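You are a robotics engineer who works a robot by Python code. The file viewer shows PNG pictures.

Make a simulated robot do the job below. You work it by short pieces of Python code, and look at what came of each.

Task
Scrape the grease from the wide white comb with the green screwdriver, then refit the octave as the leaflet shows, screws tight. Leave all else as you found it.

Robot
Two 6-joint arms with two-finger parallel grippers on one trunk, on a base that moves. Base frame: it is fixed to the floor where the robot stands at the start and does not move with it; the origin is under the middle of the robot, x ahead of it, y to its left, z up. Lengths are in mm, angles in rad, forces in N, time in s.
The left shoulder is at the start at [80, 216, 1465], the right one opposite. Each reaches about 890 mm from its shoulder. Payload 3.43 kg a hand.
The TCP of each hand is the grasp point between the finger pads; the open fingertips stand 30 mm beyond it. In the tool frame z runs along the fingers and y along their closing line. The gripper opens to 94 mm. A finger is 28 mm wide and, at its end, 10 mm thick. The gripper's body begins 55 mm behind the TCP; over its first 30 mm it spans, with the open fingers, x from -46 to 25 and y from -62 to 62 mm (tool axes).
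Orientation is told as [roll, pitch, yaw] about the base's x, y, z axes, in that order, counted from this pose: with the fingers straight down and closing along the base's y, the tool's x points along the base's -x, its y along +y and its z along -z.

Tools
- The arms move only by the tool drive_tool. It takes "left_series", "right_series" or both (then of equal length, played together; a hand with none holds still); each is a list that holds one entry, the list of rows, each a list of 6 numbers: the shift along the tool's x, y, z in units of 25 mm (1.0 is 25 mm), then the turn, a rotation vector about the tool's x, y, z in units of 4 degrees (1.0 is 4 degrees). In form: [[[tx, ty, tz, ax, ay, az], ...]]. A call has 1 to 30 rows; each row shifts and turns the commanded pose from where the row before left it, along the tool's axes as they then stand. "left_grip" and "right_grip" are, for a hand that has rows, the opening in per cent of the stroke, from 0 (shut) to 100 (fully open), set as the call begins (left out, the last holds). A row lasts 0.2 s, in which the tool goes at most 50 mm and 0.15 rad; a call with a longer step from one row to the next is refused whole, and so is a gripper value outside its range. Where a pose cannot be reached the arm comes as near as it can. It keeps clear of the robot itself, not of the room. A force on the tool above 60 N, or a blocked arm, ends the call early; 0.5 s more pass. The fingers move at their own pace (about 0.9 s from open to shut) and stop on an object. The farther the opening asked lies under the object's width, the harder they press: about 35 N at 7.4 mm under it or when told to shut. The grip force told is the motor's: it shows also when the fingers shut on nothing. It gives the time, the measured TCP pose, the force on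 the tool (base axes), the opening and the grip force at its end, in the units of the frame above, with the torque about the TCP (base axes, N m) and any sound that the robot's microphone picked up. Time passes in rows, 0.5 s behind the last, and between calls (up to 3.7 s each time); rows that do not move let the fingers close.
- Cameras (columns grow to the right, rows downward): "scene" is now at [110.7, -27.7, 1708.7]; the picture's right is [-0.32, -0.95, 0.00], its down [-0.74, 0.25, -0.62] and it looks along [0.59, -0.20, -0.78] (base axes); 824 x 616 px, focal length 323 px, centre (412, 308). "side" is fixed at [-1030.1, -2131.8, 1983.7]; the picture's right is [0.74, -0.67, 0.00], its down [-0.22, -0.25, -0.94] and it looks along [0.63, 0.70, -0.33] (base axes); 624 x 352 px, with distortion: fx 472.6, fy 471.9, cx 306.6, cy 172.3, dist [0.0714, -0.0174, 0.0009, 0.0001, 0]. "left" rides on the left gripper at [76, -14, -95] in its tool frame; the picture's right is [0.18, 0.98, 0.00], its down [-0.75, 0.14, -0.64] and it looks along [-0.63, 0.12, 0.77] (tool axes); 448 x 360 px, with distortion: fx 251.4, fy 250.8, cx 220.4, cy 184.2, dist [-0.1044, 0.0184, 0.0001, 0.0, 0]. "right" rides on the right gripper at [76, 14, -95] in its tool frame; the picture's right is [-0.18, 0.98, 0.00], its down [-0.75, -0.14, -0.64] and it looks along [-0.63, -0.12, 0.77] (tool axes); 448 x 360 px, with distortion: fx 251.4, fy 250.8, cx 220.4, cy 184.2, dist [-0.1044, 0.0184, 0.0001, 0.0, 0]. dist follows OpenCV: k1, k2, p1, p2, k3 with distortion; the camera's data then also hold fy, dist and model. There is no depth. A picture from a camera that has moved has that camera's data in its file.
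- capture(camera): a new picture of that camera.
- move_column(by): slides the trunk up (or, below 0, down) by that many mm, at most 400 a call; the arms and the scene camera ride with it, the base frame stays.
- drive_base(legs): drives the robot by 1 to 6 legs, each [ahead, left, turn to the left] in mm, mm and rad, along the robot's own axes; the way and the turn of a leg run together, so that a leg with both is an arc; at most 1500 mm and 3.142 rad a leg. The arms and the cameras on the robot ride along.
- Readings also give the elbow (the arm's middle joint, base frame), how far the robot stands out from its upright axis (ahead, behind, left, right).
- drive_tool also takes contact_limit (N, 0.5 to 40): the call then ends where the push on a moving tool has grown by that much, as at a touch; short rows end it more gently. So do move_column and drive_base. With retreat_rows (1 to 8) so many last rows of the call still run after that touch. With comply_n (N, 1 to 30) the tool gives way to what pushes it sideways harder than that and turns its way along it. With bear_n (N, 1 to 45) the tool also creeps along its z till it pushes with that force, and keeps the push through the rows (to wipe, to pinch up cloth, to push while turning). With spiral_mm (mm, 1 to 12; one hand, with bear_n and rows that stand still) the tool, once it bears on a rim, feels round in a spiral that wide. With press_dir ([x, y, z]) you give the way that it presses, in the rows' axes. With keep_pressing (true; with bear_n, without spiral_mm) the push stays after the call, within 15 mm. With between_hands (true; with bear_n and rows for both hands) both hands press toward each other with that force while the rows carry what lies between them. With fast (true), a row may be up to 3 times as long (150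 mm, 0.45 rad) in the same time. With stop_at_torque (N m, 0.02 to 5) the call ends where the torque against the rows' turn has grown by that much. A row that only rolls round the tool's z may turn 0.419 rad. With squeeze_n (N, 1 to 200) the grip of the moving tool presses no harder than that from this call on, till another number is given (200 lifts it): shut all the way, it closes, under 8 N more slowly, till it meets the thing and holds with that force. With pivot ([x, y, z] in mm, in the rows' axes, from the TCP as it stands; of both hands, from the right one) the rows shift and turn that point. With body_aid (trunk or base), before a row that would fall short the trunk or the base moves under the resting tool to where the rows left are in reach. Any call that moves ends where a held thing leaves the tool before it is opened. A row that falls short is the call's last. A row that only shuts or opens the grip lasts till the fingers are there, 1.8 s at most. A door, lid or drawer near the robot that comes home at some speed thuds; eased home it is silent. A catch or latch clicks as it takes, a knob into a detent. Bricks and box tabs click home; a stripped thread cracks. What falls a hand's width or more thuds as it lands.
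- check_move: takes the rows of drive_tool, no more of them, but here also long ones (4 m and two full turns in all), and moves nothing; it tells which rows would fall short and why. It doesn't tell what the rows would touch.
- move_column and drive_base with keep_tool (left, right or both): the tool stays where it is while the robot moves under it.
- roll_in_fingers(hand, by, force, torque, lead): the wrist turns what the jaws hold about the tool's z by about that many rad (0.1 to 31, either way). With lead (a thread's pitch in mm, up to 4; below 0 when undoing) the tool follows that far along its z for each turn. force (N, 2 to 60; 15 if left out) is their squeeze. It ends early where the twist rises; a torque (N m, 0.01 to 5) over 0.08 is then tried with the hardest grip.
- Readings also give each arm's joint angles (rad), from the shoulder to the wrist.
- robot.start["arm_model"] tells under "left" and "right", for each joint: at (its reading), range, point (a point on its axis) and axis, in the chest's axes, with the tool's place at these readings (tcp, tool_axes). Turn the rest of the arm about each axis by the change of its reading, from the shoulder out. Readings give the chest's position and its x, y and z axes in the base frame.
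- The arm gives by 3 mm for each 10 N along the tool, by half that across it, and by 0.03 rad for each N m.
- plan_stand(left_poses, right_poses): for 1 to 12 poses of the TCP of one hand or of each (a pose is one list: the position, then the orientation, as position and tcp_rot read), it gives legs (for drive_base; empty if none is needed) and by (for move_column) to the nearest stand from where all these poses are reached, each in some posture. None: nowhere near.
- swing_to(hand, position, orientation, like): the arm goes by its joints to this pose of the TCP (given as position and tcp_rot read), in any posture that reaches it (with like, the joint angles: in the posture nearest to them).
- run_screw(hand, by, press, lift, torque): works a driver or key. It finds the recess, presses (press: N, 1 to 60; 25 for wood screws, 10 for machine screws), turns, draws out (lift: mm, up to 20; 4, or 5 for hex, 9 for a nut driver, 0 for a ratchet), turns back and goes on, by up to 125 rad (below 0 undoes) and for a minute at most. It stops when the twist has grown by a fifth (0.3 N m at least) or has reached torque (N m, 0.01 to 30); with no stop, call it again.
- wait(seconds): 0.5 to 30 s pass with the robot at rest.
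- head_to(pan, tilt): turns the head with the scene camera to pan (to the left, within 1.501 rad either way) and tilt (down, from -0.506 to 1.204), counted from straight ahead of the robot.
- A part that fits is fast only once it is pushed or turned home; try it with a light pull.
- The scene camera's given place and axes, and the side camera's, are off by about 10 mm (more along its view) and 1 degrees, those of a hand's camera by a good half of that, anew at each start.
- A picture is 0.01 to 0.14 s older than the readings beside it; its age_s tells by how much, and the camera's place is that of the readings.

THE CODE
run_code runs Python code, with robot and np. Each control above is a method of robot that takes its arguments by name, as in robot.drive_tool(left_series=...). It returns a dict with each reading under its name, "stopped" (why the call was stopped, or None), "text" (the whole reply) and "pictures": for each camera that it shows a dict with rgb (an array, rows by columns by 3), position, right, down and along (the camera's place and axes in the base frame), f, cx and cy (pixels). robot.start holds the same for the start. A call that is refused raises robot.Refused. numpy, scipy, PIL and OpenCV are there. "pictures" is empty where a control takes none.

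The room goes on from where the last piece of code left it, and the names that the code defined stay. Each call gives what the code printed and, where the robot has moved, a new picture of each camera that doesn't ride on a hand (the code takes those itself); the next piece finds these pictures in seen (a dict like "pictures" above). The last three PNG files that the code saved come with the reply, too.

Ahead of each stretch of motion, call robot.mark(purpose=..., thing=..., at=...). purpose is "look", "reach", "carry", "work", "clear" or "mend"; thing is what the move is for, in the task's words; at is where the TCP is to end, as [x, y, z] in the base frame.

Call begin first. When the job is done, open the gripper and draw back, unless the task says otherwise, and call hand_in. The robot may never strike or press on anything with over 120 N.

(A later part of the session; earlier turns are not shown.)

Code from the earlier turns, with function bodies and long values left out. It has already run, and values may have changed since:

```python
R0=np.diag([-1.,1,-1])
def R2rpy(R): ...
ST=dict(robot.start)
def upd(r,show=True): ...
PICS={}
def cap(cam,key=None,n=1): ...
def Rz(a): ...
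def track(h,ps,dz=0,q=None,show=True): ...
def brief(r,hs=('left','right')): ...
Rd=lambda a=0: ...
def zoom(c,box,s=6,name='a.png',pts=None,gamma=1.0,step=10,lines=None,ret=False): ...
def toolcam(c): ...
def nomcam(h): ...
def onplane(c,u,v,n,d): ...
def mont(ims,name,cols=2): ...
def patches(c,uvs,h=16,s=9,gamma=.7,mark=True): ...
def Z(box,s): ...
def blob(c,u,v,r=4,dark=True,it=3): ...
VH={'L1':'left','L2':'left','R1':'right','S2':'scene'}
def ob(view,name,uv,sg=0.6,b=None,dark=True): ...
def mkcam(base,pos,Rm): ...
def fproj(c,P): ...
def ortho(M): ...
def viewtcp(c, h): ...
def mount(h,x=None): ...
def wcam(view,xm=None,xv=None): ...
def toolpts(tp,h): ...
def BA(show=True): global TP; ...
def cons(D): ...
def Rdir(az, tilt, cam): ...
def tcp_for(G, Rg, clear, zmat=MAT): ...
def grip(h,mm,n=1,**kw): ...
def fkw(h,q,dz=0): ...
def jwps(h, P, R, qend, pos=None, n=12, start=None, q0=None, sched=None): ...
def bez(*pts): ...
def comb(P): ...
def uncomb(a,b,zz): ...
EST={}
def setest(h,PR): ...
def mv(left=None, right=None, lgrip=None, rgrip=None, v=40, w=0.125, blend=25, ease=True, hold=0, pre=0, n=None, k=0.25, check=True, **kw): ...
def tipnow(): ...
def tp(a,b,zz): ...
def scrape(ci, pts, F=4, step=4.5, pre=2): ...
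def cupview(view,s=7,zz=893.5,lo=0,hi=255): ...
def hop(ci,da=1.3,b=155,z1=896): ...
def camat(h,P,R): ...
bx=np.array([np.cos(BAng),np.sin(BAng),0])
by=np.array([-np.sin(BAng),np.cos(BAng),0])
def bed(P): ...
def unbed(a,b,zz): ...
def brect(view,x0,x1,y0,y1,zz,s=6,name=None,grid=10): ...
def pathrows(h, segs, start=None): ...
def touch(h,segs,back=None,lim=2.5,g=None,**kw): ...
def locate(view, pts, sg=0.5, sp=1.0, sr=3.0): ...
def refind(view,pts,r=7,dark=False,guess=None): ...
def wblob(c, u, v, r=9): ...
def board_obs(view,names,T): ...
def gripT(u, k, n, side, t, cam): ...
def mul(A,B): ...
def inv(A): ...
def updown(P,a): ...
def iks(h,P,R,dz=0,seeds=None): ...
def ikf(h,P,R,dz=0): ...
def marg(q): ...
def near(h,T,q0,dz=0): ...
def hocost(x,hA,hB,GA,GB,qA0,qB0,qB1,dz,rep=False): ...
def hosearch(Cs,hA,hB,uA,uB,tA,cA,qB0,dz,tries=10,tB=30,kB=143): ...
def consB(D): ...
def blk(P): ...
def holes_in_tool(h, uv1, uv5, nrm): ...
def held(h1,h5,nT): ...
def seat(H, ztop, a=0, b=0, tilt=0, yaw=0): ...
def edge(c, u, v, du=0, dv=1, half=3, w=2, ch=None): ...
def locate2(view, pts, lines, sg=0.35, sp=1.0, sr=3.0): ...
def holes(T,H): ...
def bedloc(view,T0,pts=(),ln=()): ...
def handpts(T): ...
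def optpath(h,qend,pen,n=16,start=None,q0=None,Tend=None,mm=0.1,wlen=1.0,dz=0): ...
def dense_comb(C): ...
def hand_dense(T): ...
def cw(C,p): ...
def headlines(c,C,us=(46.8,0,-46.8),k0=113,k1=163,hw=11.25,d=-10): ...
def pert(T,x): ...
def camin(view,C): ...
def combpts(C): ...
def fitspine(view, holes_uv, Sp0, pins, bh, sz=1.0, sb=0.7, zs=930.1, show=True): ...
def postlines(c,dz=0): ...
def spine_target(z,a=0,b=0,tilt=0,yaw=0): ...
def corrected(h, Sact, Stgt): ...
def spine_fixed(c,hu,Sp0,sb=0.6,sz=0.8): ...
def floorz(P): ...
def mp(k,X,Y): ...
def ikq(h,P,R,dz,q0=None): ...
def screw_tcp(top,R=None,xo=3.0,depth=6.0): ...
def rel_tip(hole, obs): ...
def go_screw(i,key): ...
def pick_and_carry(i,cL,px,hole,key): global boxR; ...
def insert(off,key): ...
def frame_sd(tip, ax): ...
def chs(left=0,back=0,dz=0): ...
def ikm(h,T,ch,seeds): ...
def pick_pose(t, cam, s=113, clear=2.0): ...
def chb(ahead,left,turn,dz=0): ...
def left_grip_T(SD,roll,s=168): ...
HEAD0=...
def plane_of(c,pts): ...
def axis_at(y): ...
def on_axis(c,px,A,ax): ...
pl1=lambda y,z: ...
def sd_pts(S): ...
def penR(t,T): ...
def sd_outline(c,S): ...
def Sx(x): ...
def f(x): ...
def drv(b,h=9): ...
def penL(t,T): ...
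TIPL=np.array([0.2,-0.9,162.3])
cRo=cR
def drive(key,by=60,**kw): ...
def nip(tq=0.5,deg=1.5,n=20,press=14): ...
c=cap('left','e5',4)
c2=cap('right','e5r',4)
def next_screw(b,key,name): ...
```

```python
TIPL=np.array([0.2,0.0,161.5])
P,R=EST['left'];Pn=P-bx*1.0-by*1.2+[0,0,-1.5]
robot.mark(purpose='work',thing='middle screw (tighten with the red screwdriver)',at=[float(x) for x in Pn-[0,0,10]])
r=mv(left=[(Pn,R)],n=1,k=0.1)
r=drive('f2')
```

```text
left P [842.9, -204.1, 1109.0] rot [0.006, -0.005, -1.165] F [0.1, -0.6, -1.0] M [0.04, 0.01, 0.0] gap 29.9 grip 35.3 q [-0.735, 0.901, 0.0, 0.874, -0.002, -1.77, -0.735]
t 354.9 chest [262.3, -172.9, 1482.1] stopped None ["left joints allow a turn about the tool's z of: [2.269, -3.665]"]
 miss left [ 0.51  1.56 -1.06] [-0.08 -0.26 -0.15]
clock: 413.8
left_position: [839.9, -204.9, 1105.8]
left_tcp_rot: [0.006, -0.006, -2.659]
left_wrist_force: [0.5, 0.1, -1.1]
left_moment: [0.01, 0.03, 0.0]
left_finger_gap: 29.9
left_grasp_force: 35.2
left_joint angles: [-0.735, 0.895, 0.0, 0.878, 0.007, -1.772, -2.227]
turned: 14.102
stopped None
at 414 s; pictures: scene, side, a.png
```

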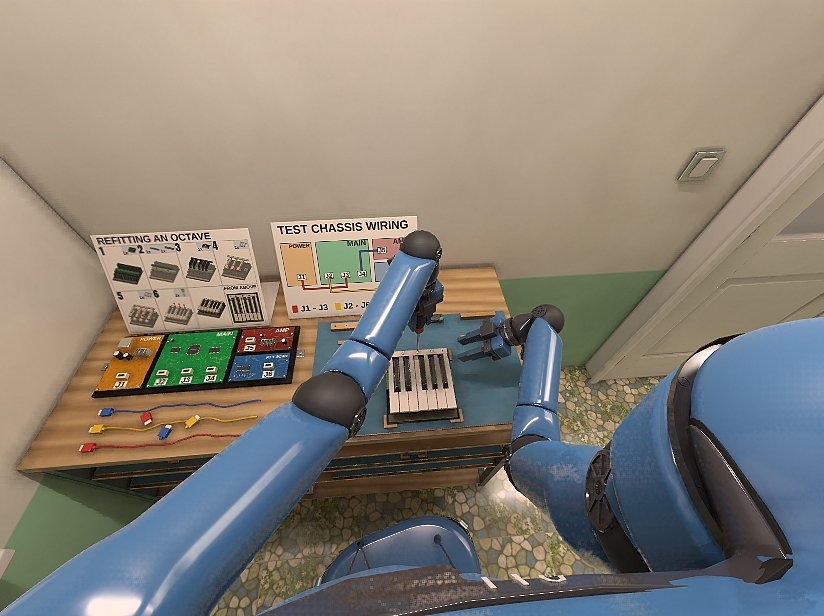

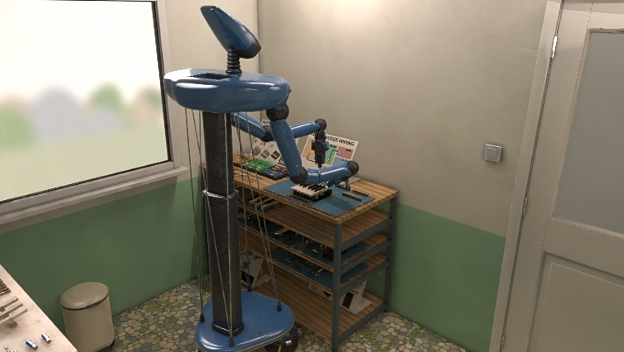

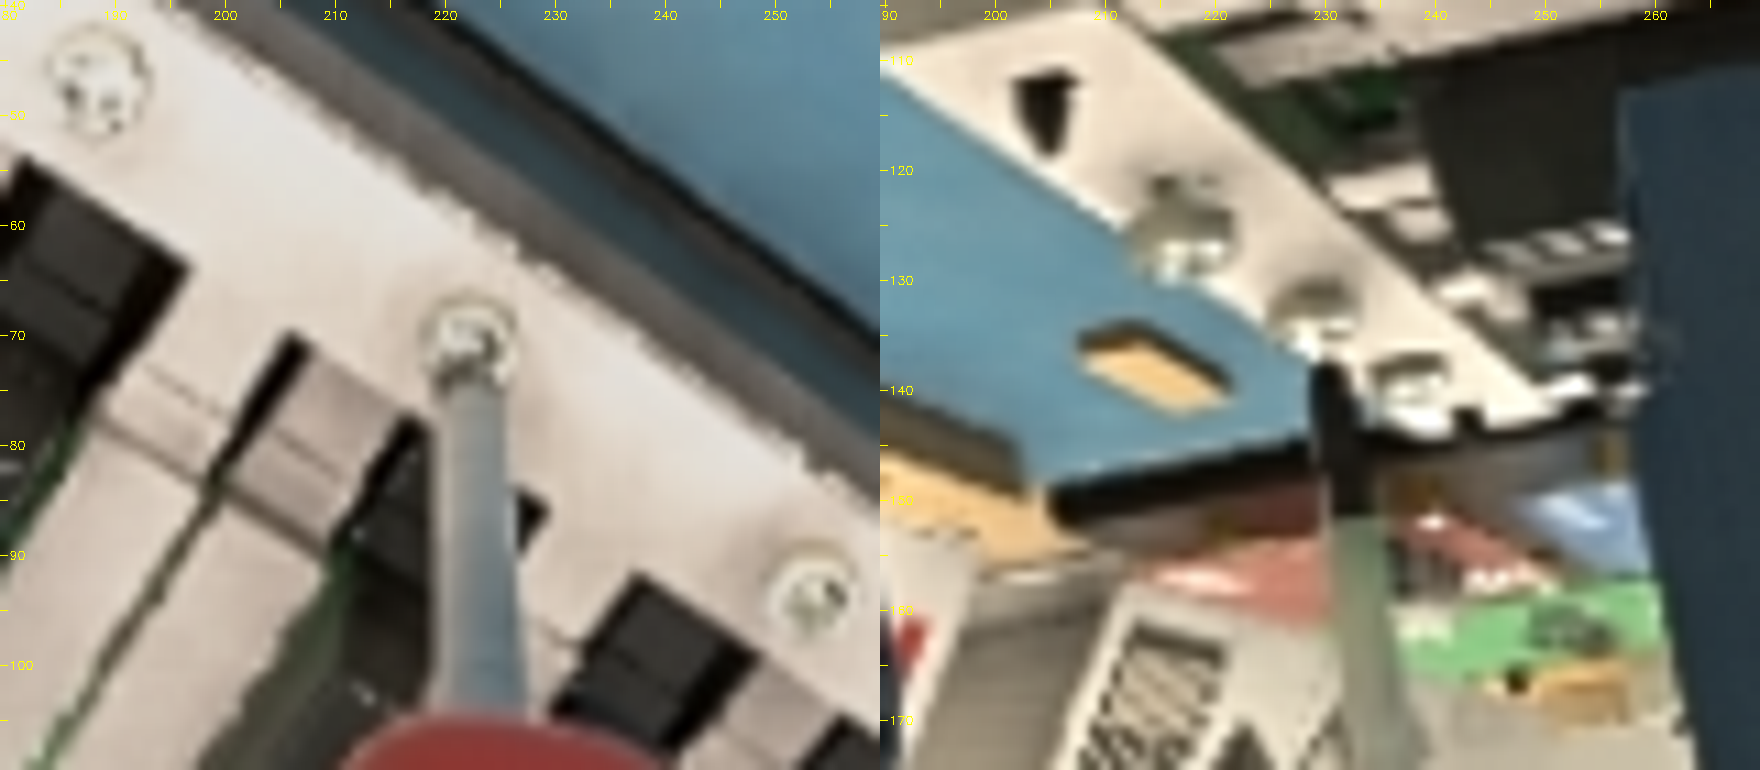

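```python
r=drive('f3',by=25)
```

```text
clock: 465.9
left_position: [842.6, -206.1, 1099.5]
left_tcp_rot: [0.006, -0.011, -1.293]
left_wrist_force: [-1.6, 0.6, 1.2]
left_moment: [0.08, 0.2, 0.02]
left_finger_gap: 29.9
left_grasp_force: 35.6
left_joint angles: [-0.733, 0.89, 0.0, 0.869, 0.007, -1.747, -0.86]
turned: 14.643
stopped: the twist has grown
stopped the twist has grown
at 466 s; pictures: scene, side, a.png
```

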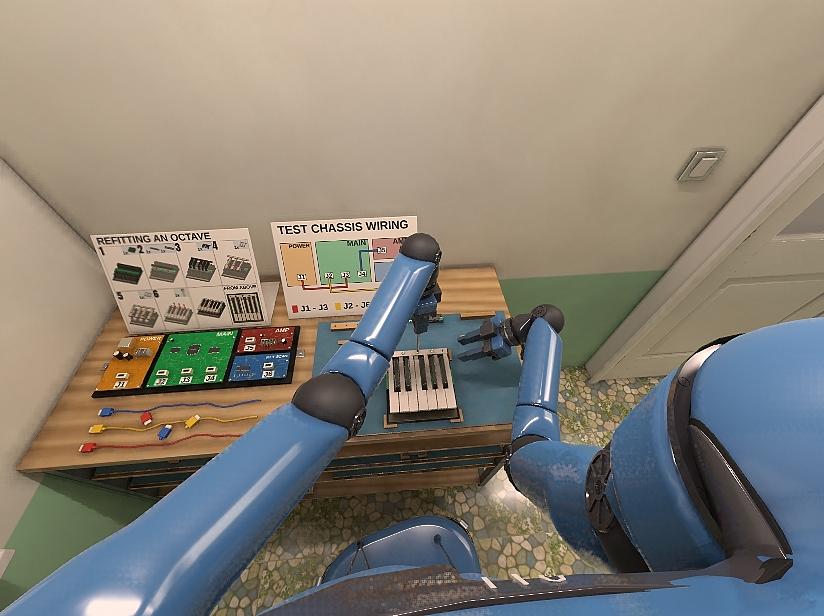

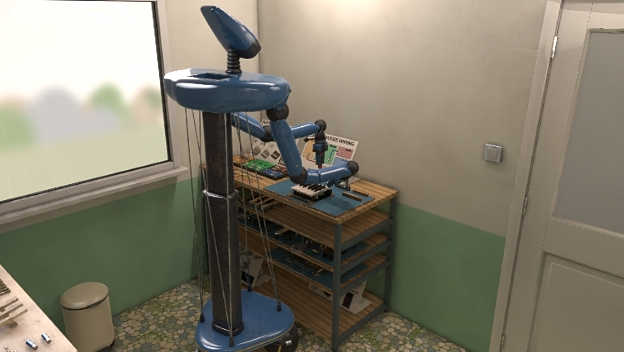

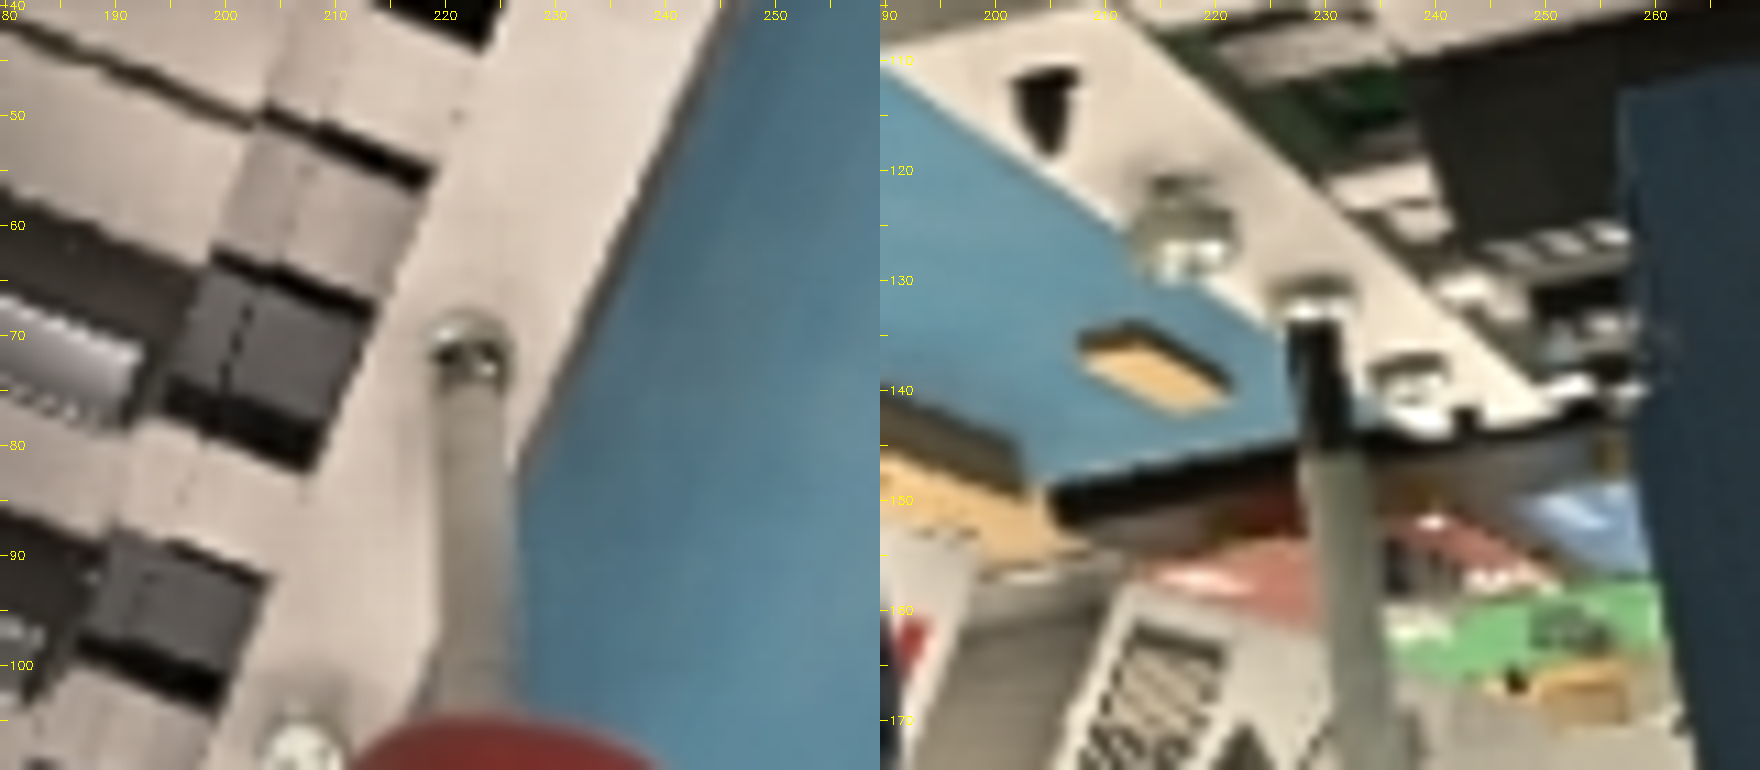

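```python
r=nip()
assert r['stopped'] and 'torque' in r['stopped'] and 'heard' not in r['text']
cL=next_screw(-40,'g1','right-hand')
```

```text
clock: 472.2
left_position: [840.2, -206.1, 1100.1]
left_tcp_rot: [0.013, -0.007, -1.809]
left_wrist_force: [-1.9, -0.4, 13.3]
left_moment: [0.12, 0.31, 0.36]
left_finger_gap: 29.9
left_grasp_force: 34.8
left_joint angles: [-0.735, 0.894, 0.0, 0.859, 0.003, -1.74, -1.375]
left joints allow a turn about the tool's z of: [1.571, -4.363]
turned deg 29.507326449237397
Traceback (most recent call last):
  File "code181", line 3, in <module>
    assert r['stopped'] and 'torque' in r['stopped'] and 'heard' not in r['text']
           ^^^^^^^^^^^^^^^^^^^^^^^^^^^^^^^^^^^^^^^^^^^^^^^^^^^^^^^^^^^^^^^^^^^^^^
AssertionError
at 472 s; pictures: scene, side
```

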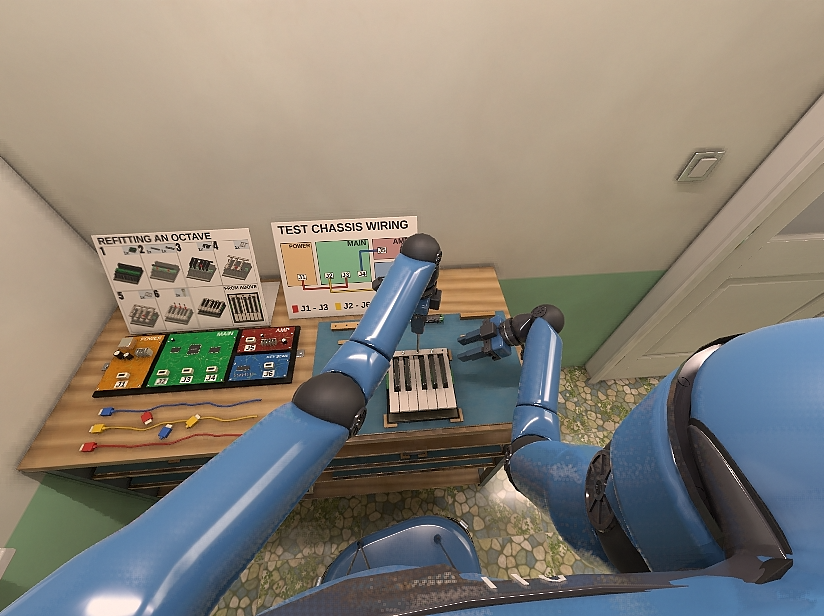

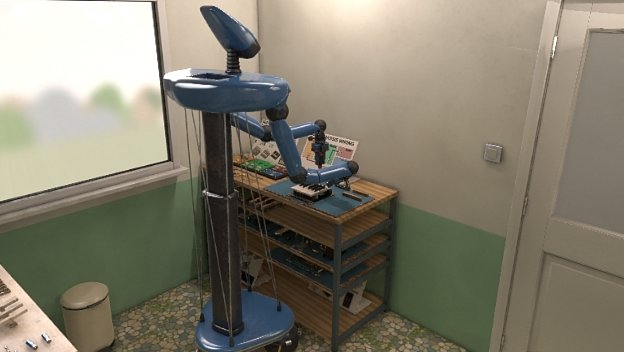

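```python
c=cap('left','f4',4);VH['f4']='left';c2=cap('right','f4r',4);VH['f4r']='right'
mont([zoom(c,(180,40,260,110),11,ret=True,step=5),zoom(c2,(190,105,270,175),11,ret=True,step=5)],'a.png')
mont([zoom(PICS[k],(100,20,300,160),4,ret=True,step=20) for k in('e1r','e5r','f3r','f4r')],'b.png')
```

```text
at 472 s; pictures: a.png, b.png
```

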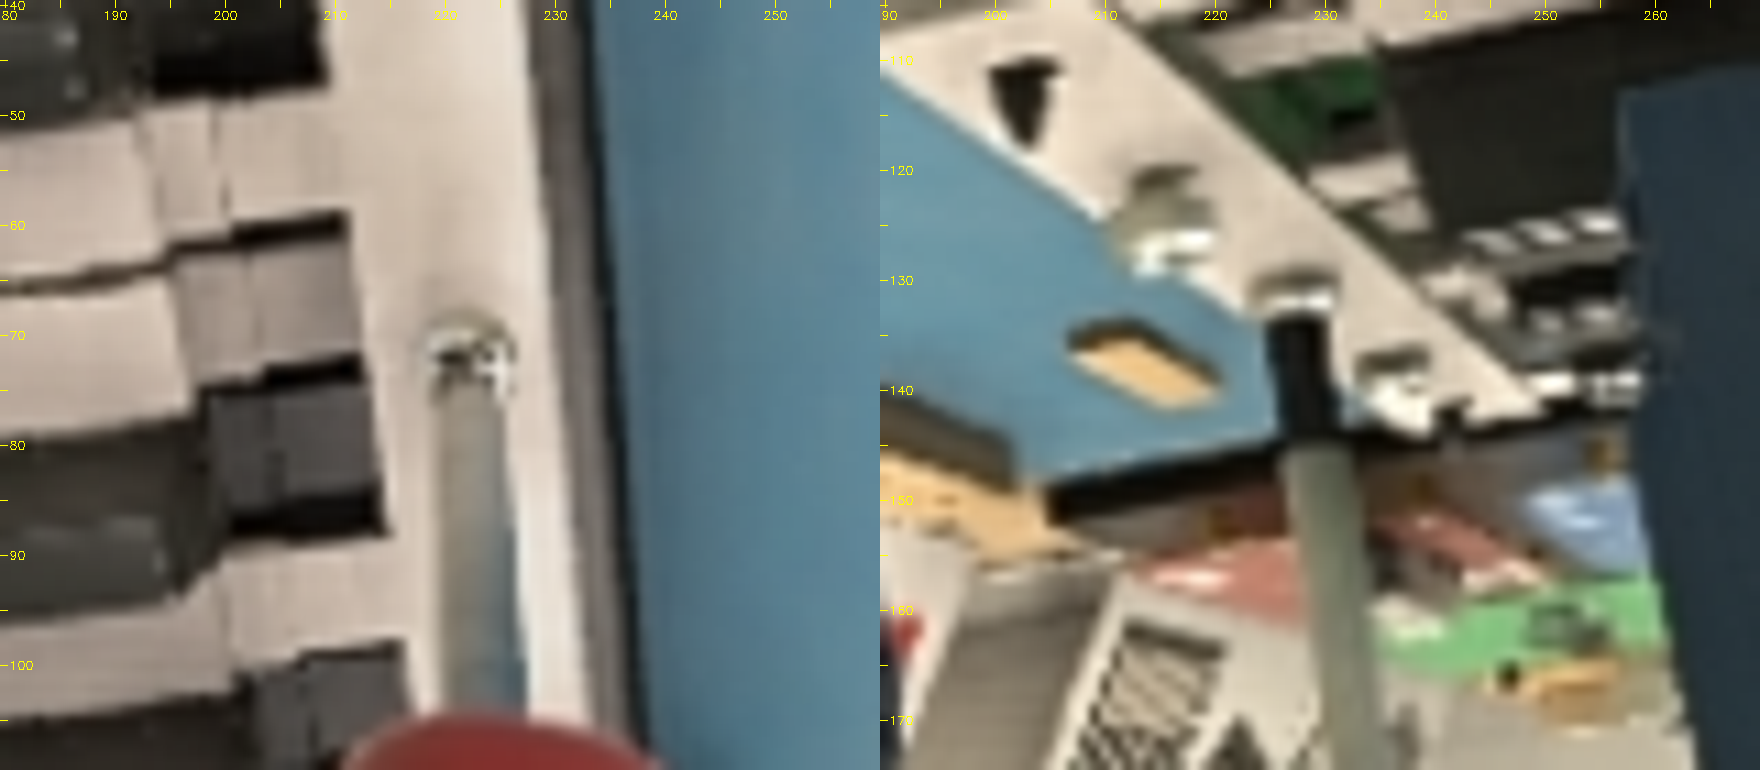

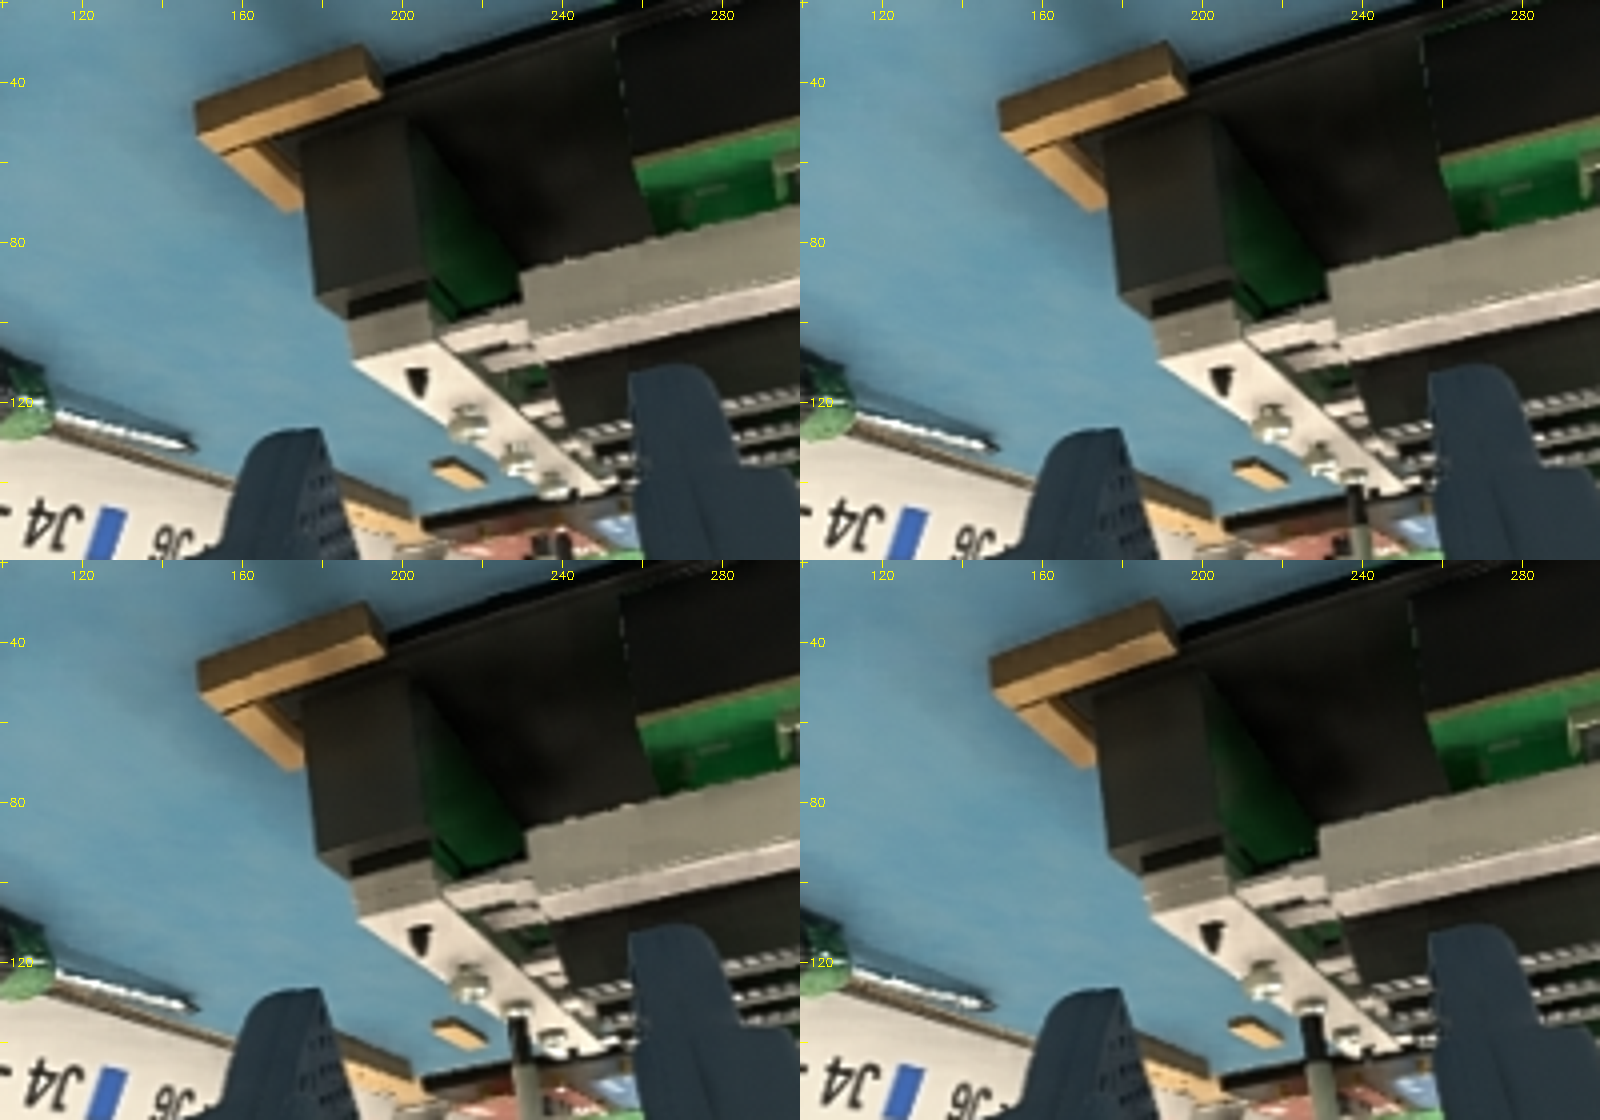

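```python
r=nip(tq=0.16,deg=1.0,n=18)
```

```text
clock: 476.7
left_position: [839.7, -206.0, 1100.1]
left_tcp_rot: [0.015, -0.002, -2.117]
left_wrist_force: [-2.9, 1.5, 14.4]
left_moment: [0.13, 0.46, 0.39]
left_finger_gap: 29.9
left_grasp_force: 35.0
left_joint angles: [-0.735, 0.892, 0.0, 0.86, 0.005, -1.742, -1.684]
left joints allow a turn about the tool's z of: [1.222, -4.712]
turned deg 17.704395869542434
at 477 s; pictures: scene, side
```

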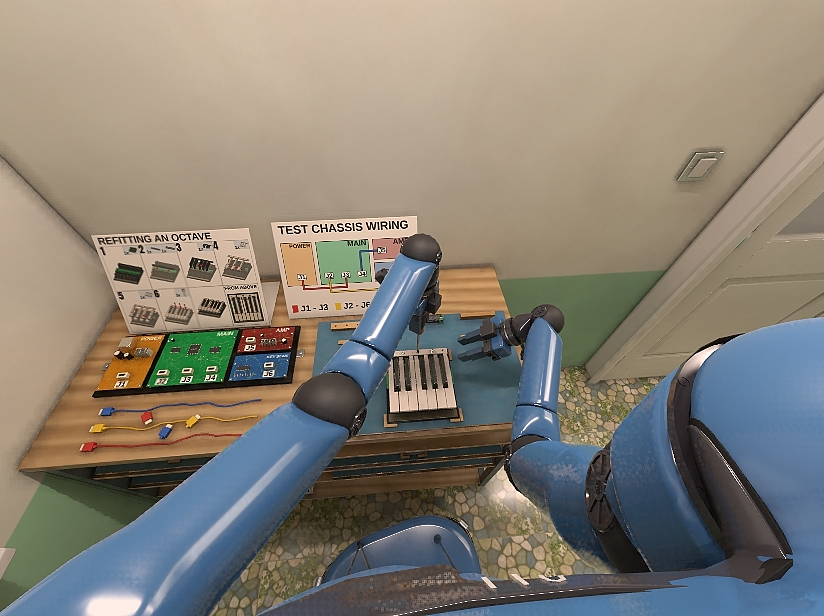

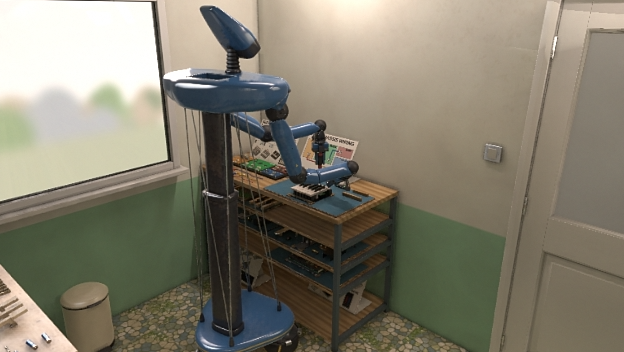

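```python
c=cap('left','f5',6);VH['f5']='left';c2=cap('right','f5r',6);VH['f5r']='right'
mont([zoom(PICS[k],(170,55,290,235),3.6,ret=True,step=20,gamma=0.7) for k in('e1','f3','f4','f5')],'a.png',cols=4)
mont([zoom(PICS[k],(210,62,234,86),18,ret=True,step=0) for k in('f3','f4','f5')]+[zoom(PICS[k],(217,124,241,148),18,ret=True,step=0,gamma=0.7) for k in('f3r','f4r','f5r')],'b.png',cols=3)
c3=cap('scene','S19',3);VH['S19']='scene';zoom(c3,(385,270,465,370),9,'c.png')
```

```text
at 477 s; pictures: a.png, b.png, c.png
```

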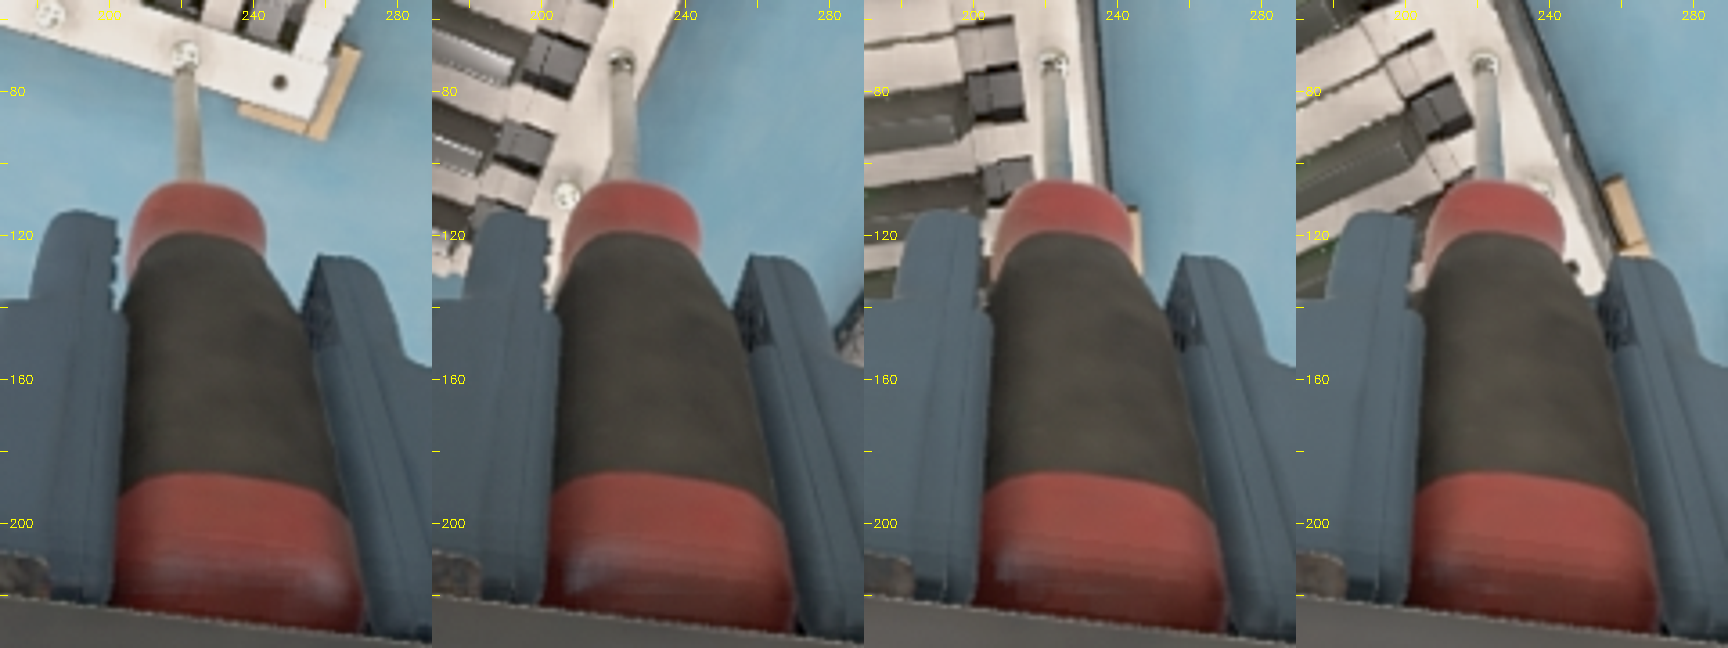

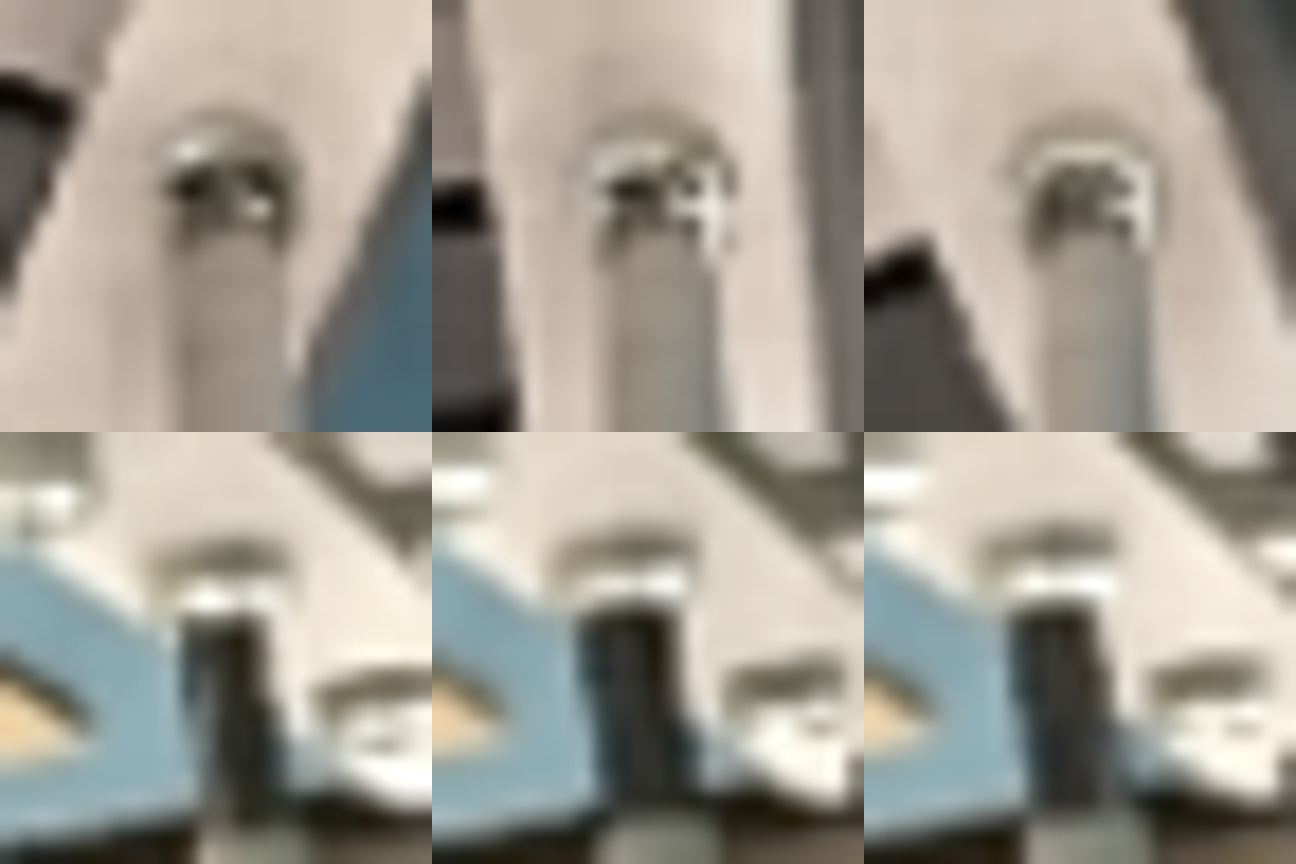

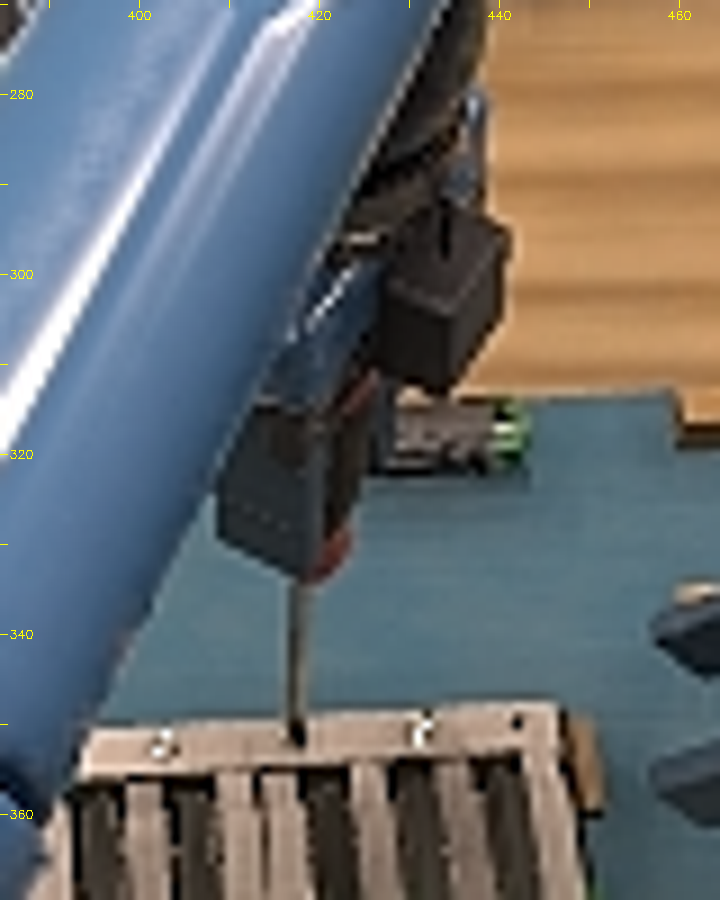

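```python
c=cap('left','m9',4);VH['m9']='left';c2=cap('right','m9r',4);VH['m9r']='right'
mont([zoom(c,(180,40,260,110),11,ret=True,step=5),zoom(c2,(190,105,270,175),11,ret=True,step=5)],'a.png')
from PIL import Image
s=cap('scene','s9',2);Image.fromarray(s['rgb']).resize((1648,1232),Image.LANCZOS).save('b.png')
print({k:v for k,v in ST.items() if k.startswith('left')})
print(ST['text'])
```

```text
{'left_position': [839.7, -206.0, 1100.1], 'left_tcp_rot': [0.015, -0.002, -2.117], 'left_wrist_force': [-2.9, 1.5, 14.4], 'left_moment': [0.13, 0.46, 0.39], 'left_finger_gap': 29.9, 'left_grasp_force': 35.0, 'left_joint angles': [-0.735, 0.892, 0.0, 0.86, 0.005, -1.742, -1.684], 'left_elbow': [550.0, -69.6, 1284.1], "left joints allow a turn about the tool's z of": [1.222, -4.712], 'left_mean force': [-0.06, -0.47, -0.82]}
clock: 476.7
left_position: [839.7, -206.0, 1100.1]
left_tcp_rot: [0.015, -0.002, -2.117]
left_wrist_force: [-2.9, 1.5, 14.4]
left_moment: [0.13, 0.46, 0.39]
left_finger_gap: 29.9
left_grasp_force: 35.0
left_joint angles: [-0.735, 0.892, 0.0, 0.86, 0.005, -1.742, -1.684]
left_elbow: [550.0, -69.6, 1284.1]
right_position: [823.9, -338.7, 994.7]
right_tcp_rot: [-0.003, -0.839, 1.463]
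right_wrist_force: [0.1, 0.2, 0.2]
right_moment: [0.01, 0.01, -0.01]
right_finger_gap: 40.5
right_grasp_force: 0.0
right_joint angles: [0.627, 0.204, 0.0, 1.47, 0.843, -1.801, -1.637]
right_elbow: [505.5, -387.6, 1133.7]
left joints allow a turn about the tool's z of: [1.222, -4.712]
trunk travel left (down, up): [-813.0, 27.0]
robot x, y, heading: [259.0, -176.0, 0.3]
stands out: [614.0, 347.0, 355.0, 532.0]
chest position: [258.9, -172.4, 1481.3]
chest axes: [[0.9545, 0.2981, 0.0015], [-0.2981, 0.9545, -0.0004], [-0.0016, -0.0001, 1.0]]
head pan, tilt: [-0.33, 0.899]
at 477 s; pictures: a.png, b.png
```

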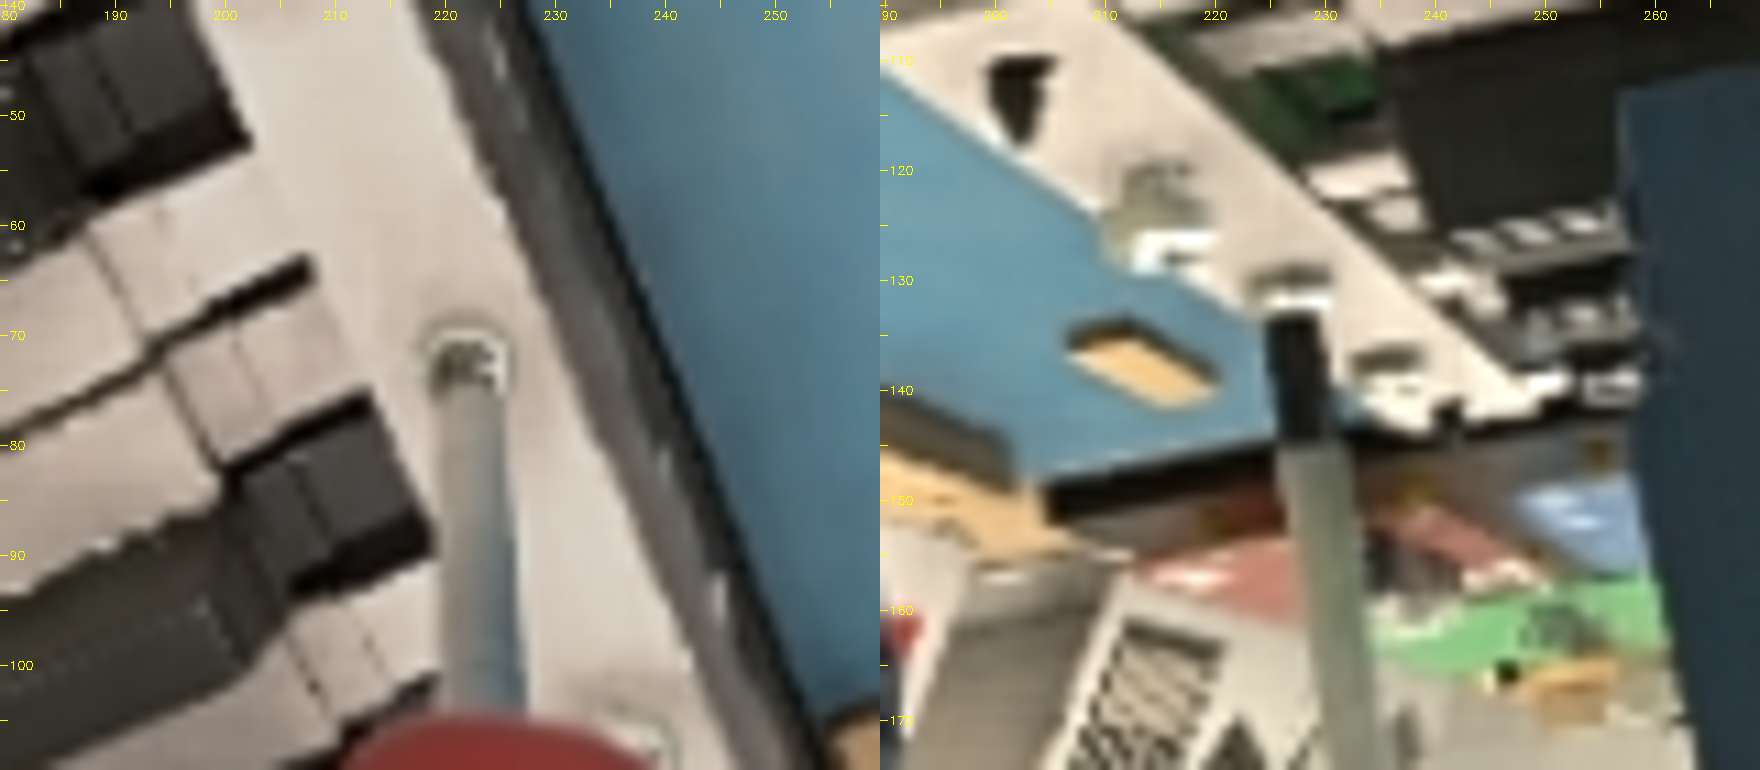

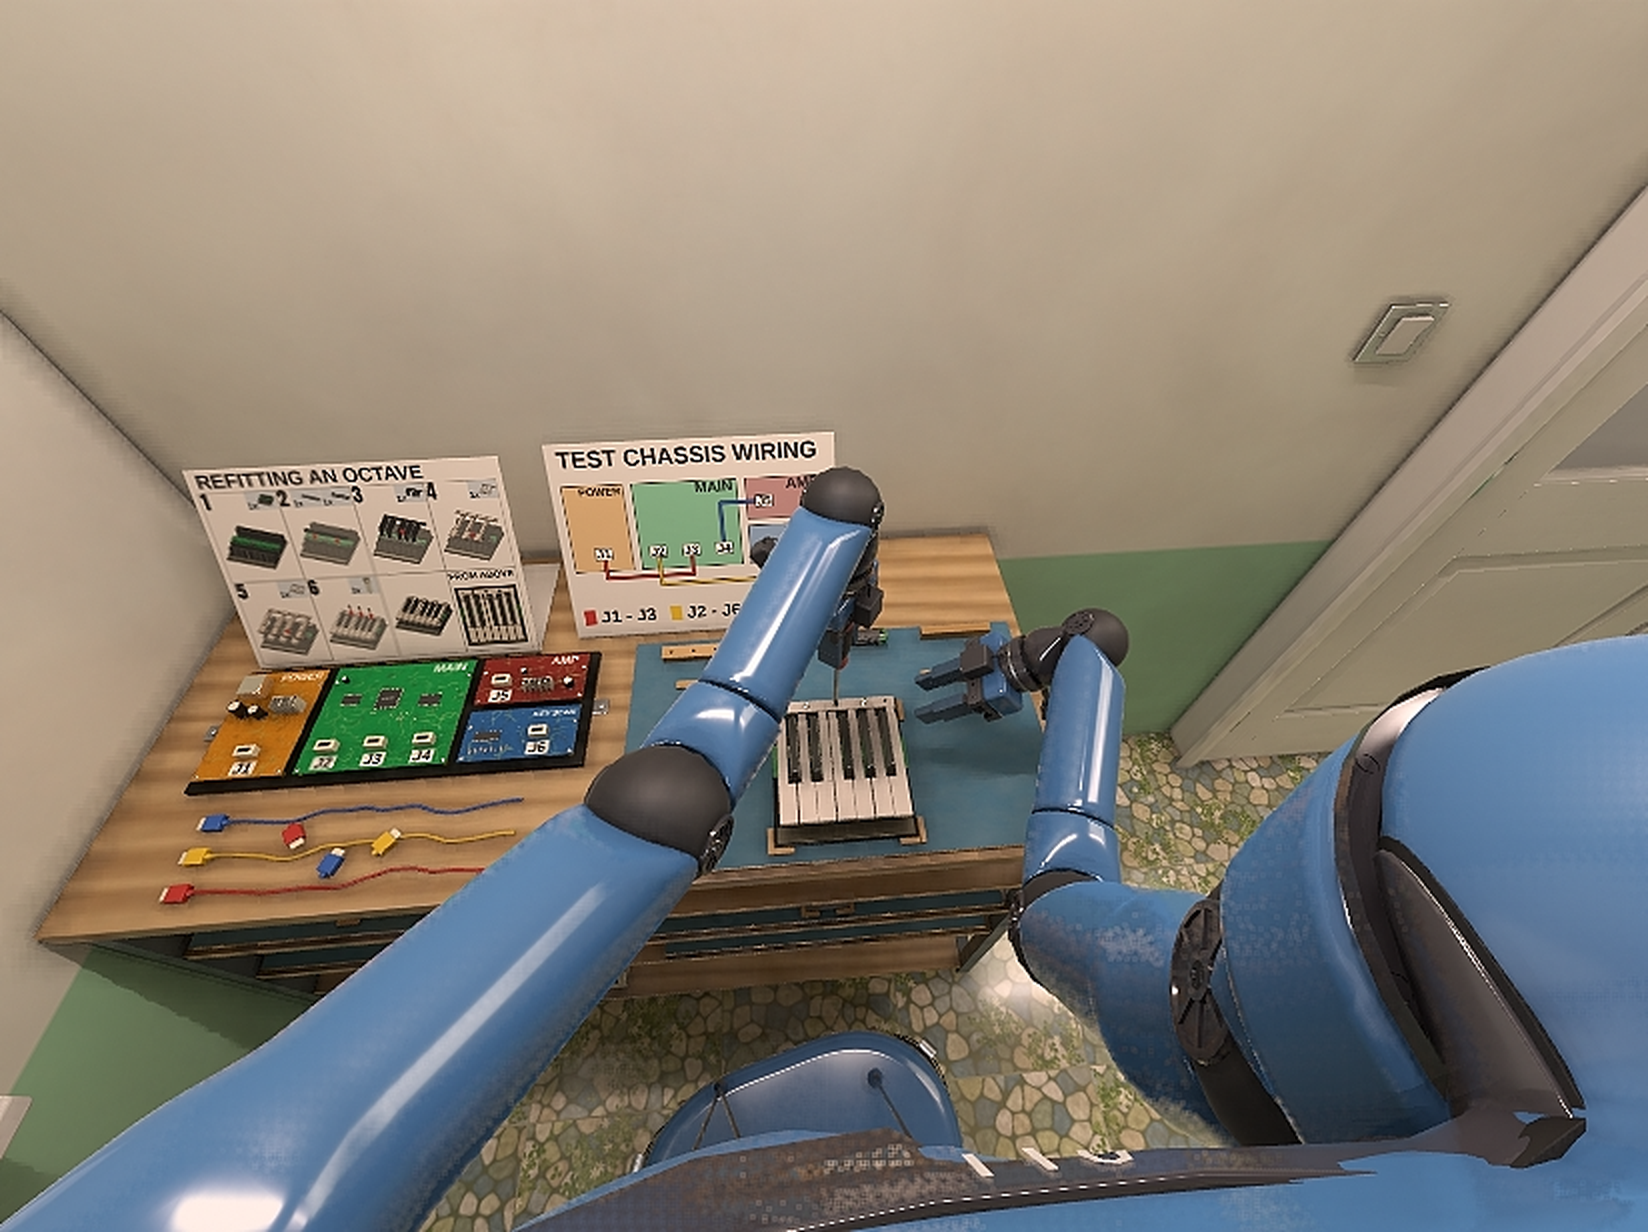

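```python
robot.mark(purpose='work',thing='middle screw',at=[float(x) for x in ST['left_position']])
r=nip(tq=0.12,deg=1.0,n=10,press=24)
c=cap('left','m10',4);VH['m10']='left';c2=cap('right','m10r',4);VH['m10r']='right'
mont([zoom(c,(180,40,260,110),11,ret=True,step=5),zoom(c2,(190,105,270,175),11,ret=True,step=5)],'a.png')
```

```text
clock: 479.5
left_position: [840.0, -206.2, 1100.1]
left_tcp_rot: [0.011, 0.0, -2.283]
left_wrist_force: [-3.8, 1.1, 23.0]
left_moment: [0.2, 0.59, 0.4]
left_finger_gap: 29.9
left_grasp_force: 35.1
left_joint angles: [-0.735, 0.904, 0.0, 0.838, 0.003, -1.733, -1.85]
left joints allow a turn about the tool's z of: [1.047, -4.887]
turned deg 9.511099399171673
at 480 s; pictures: scene, side, a.png
```

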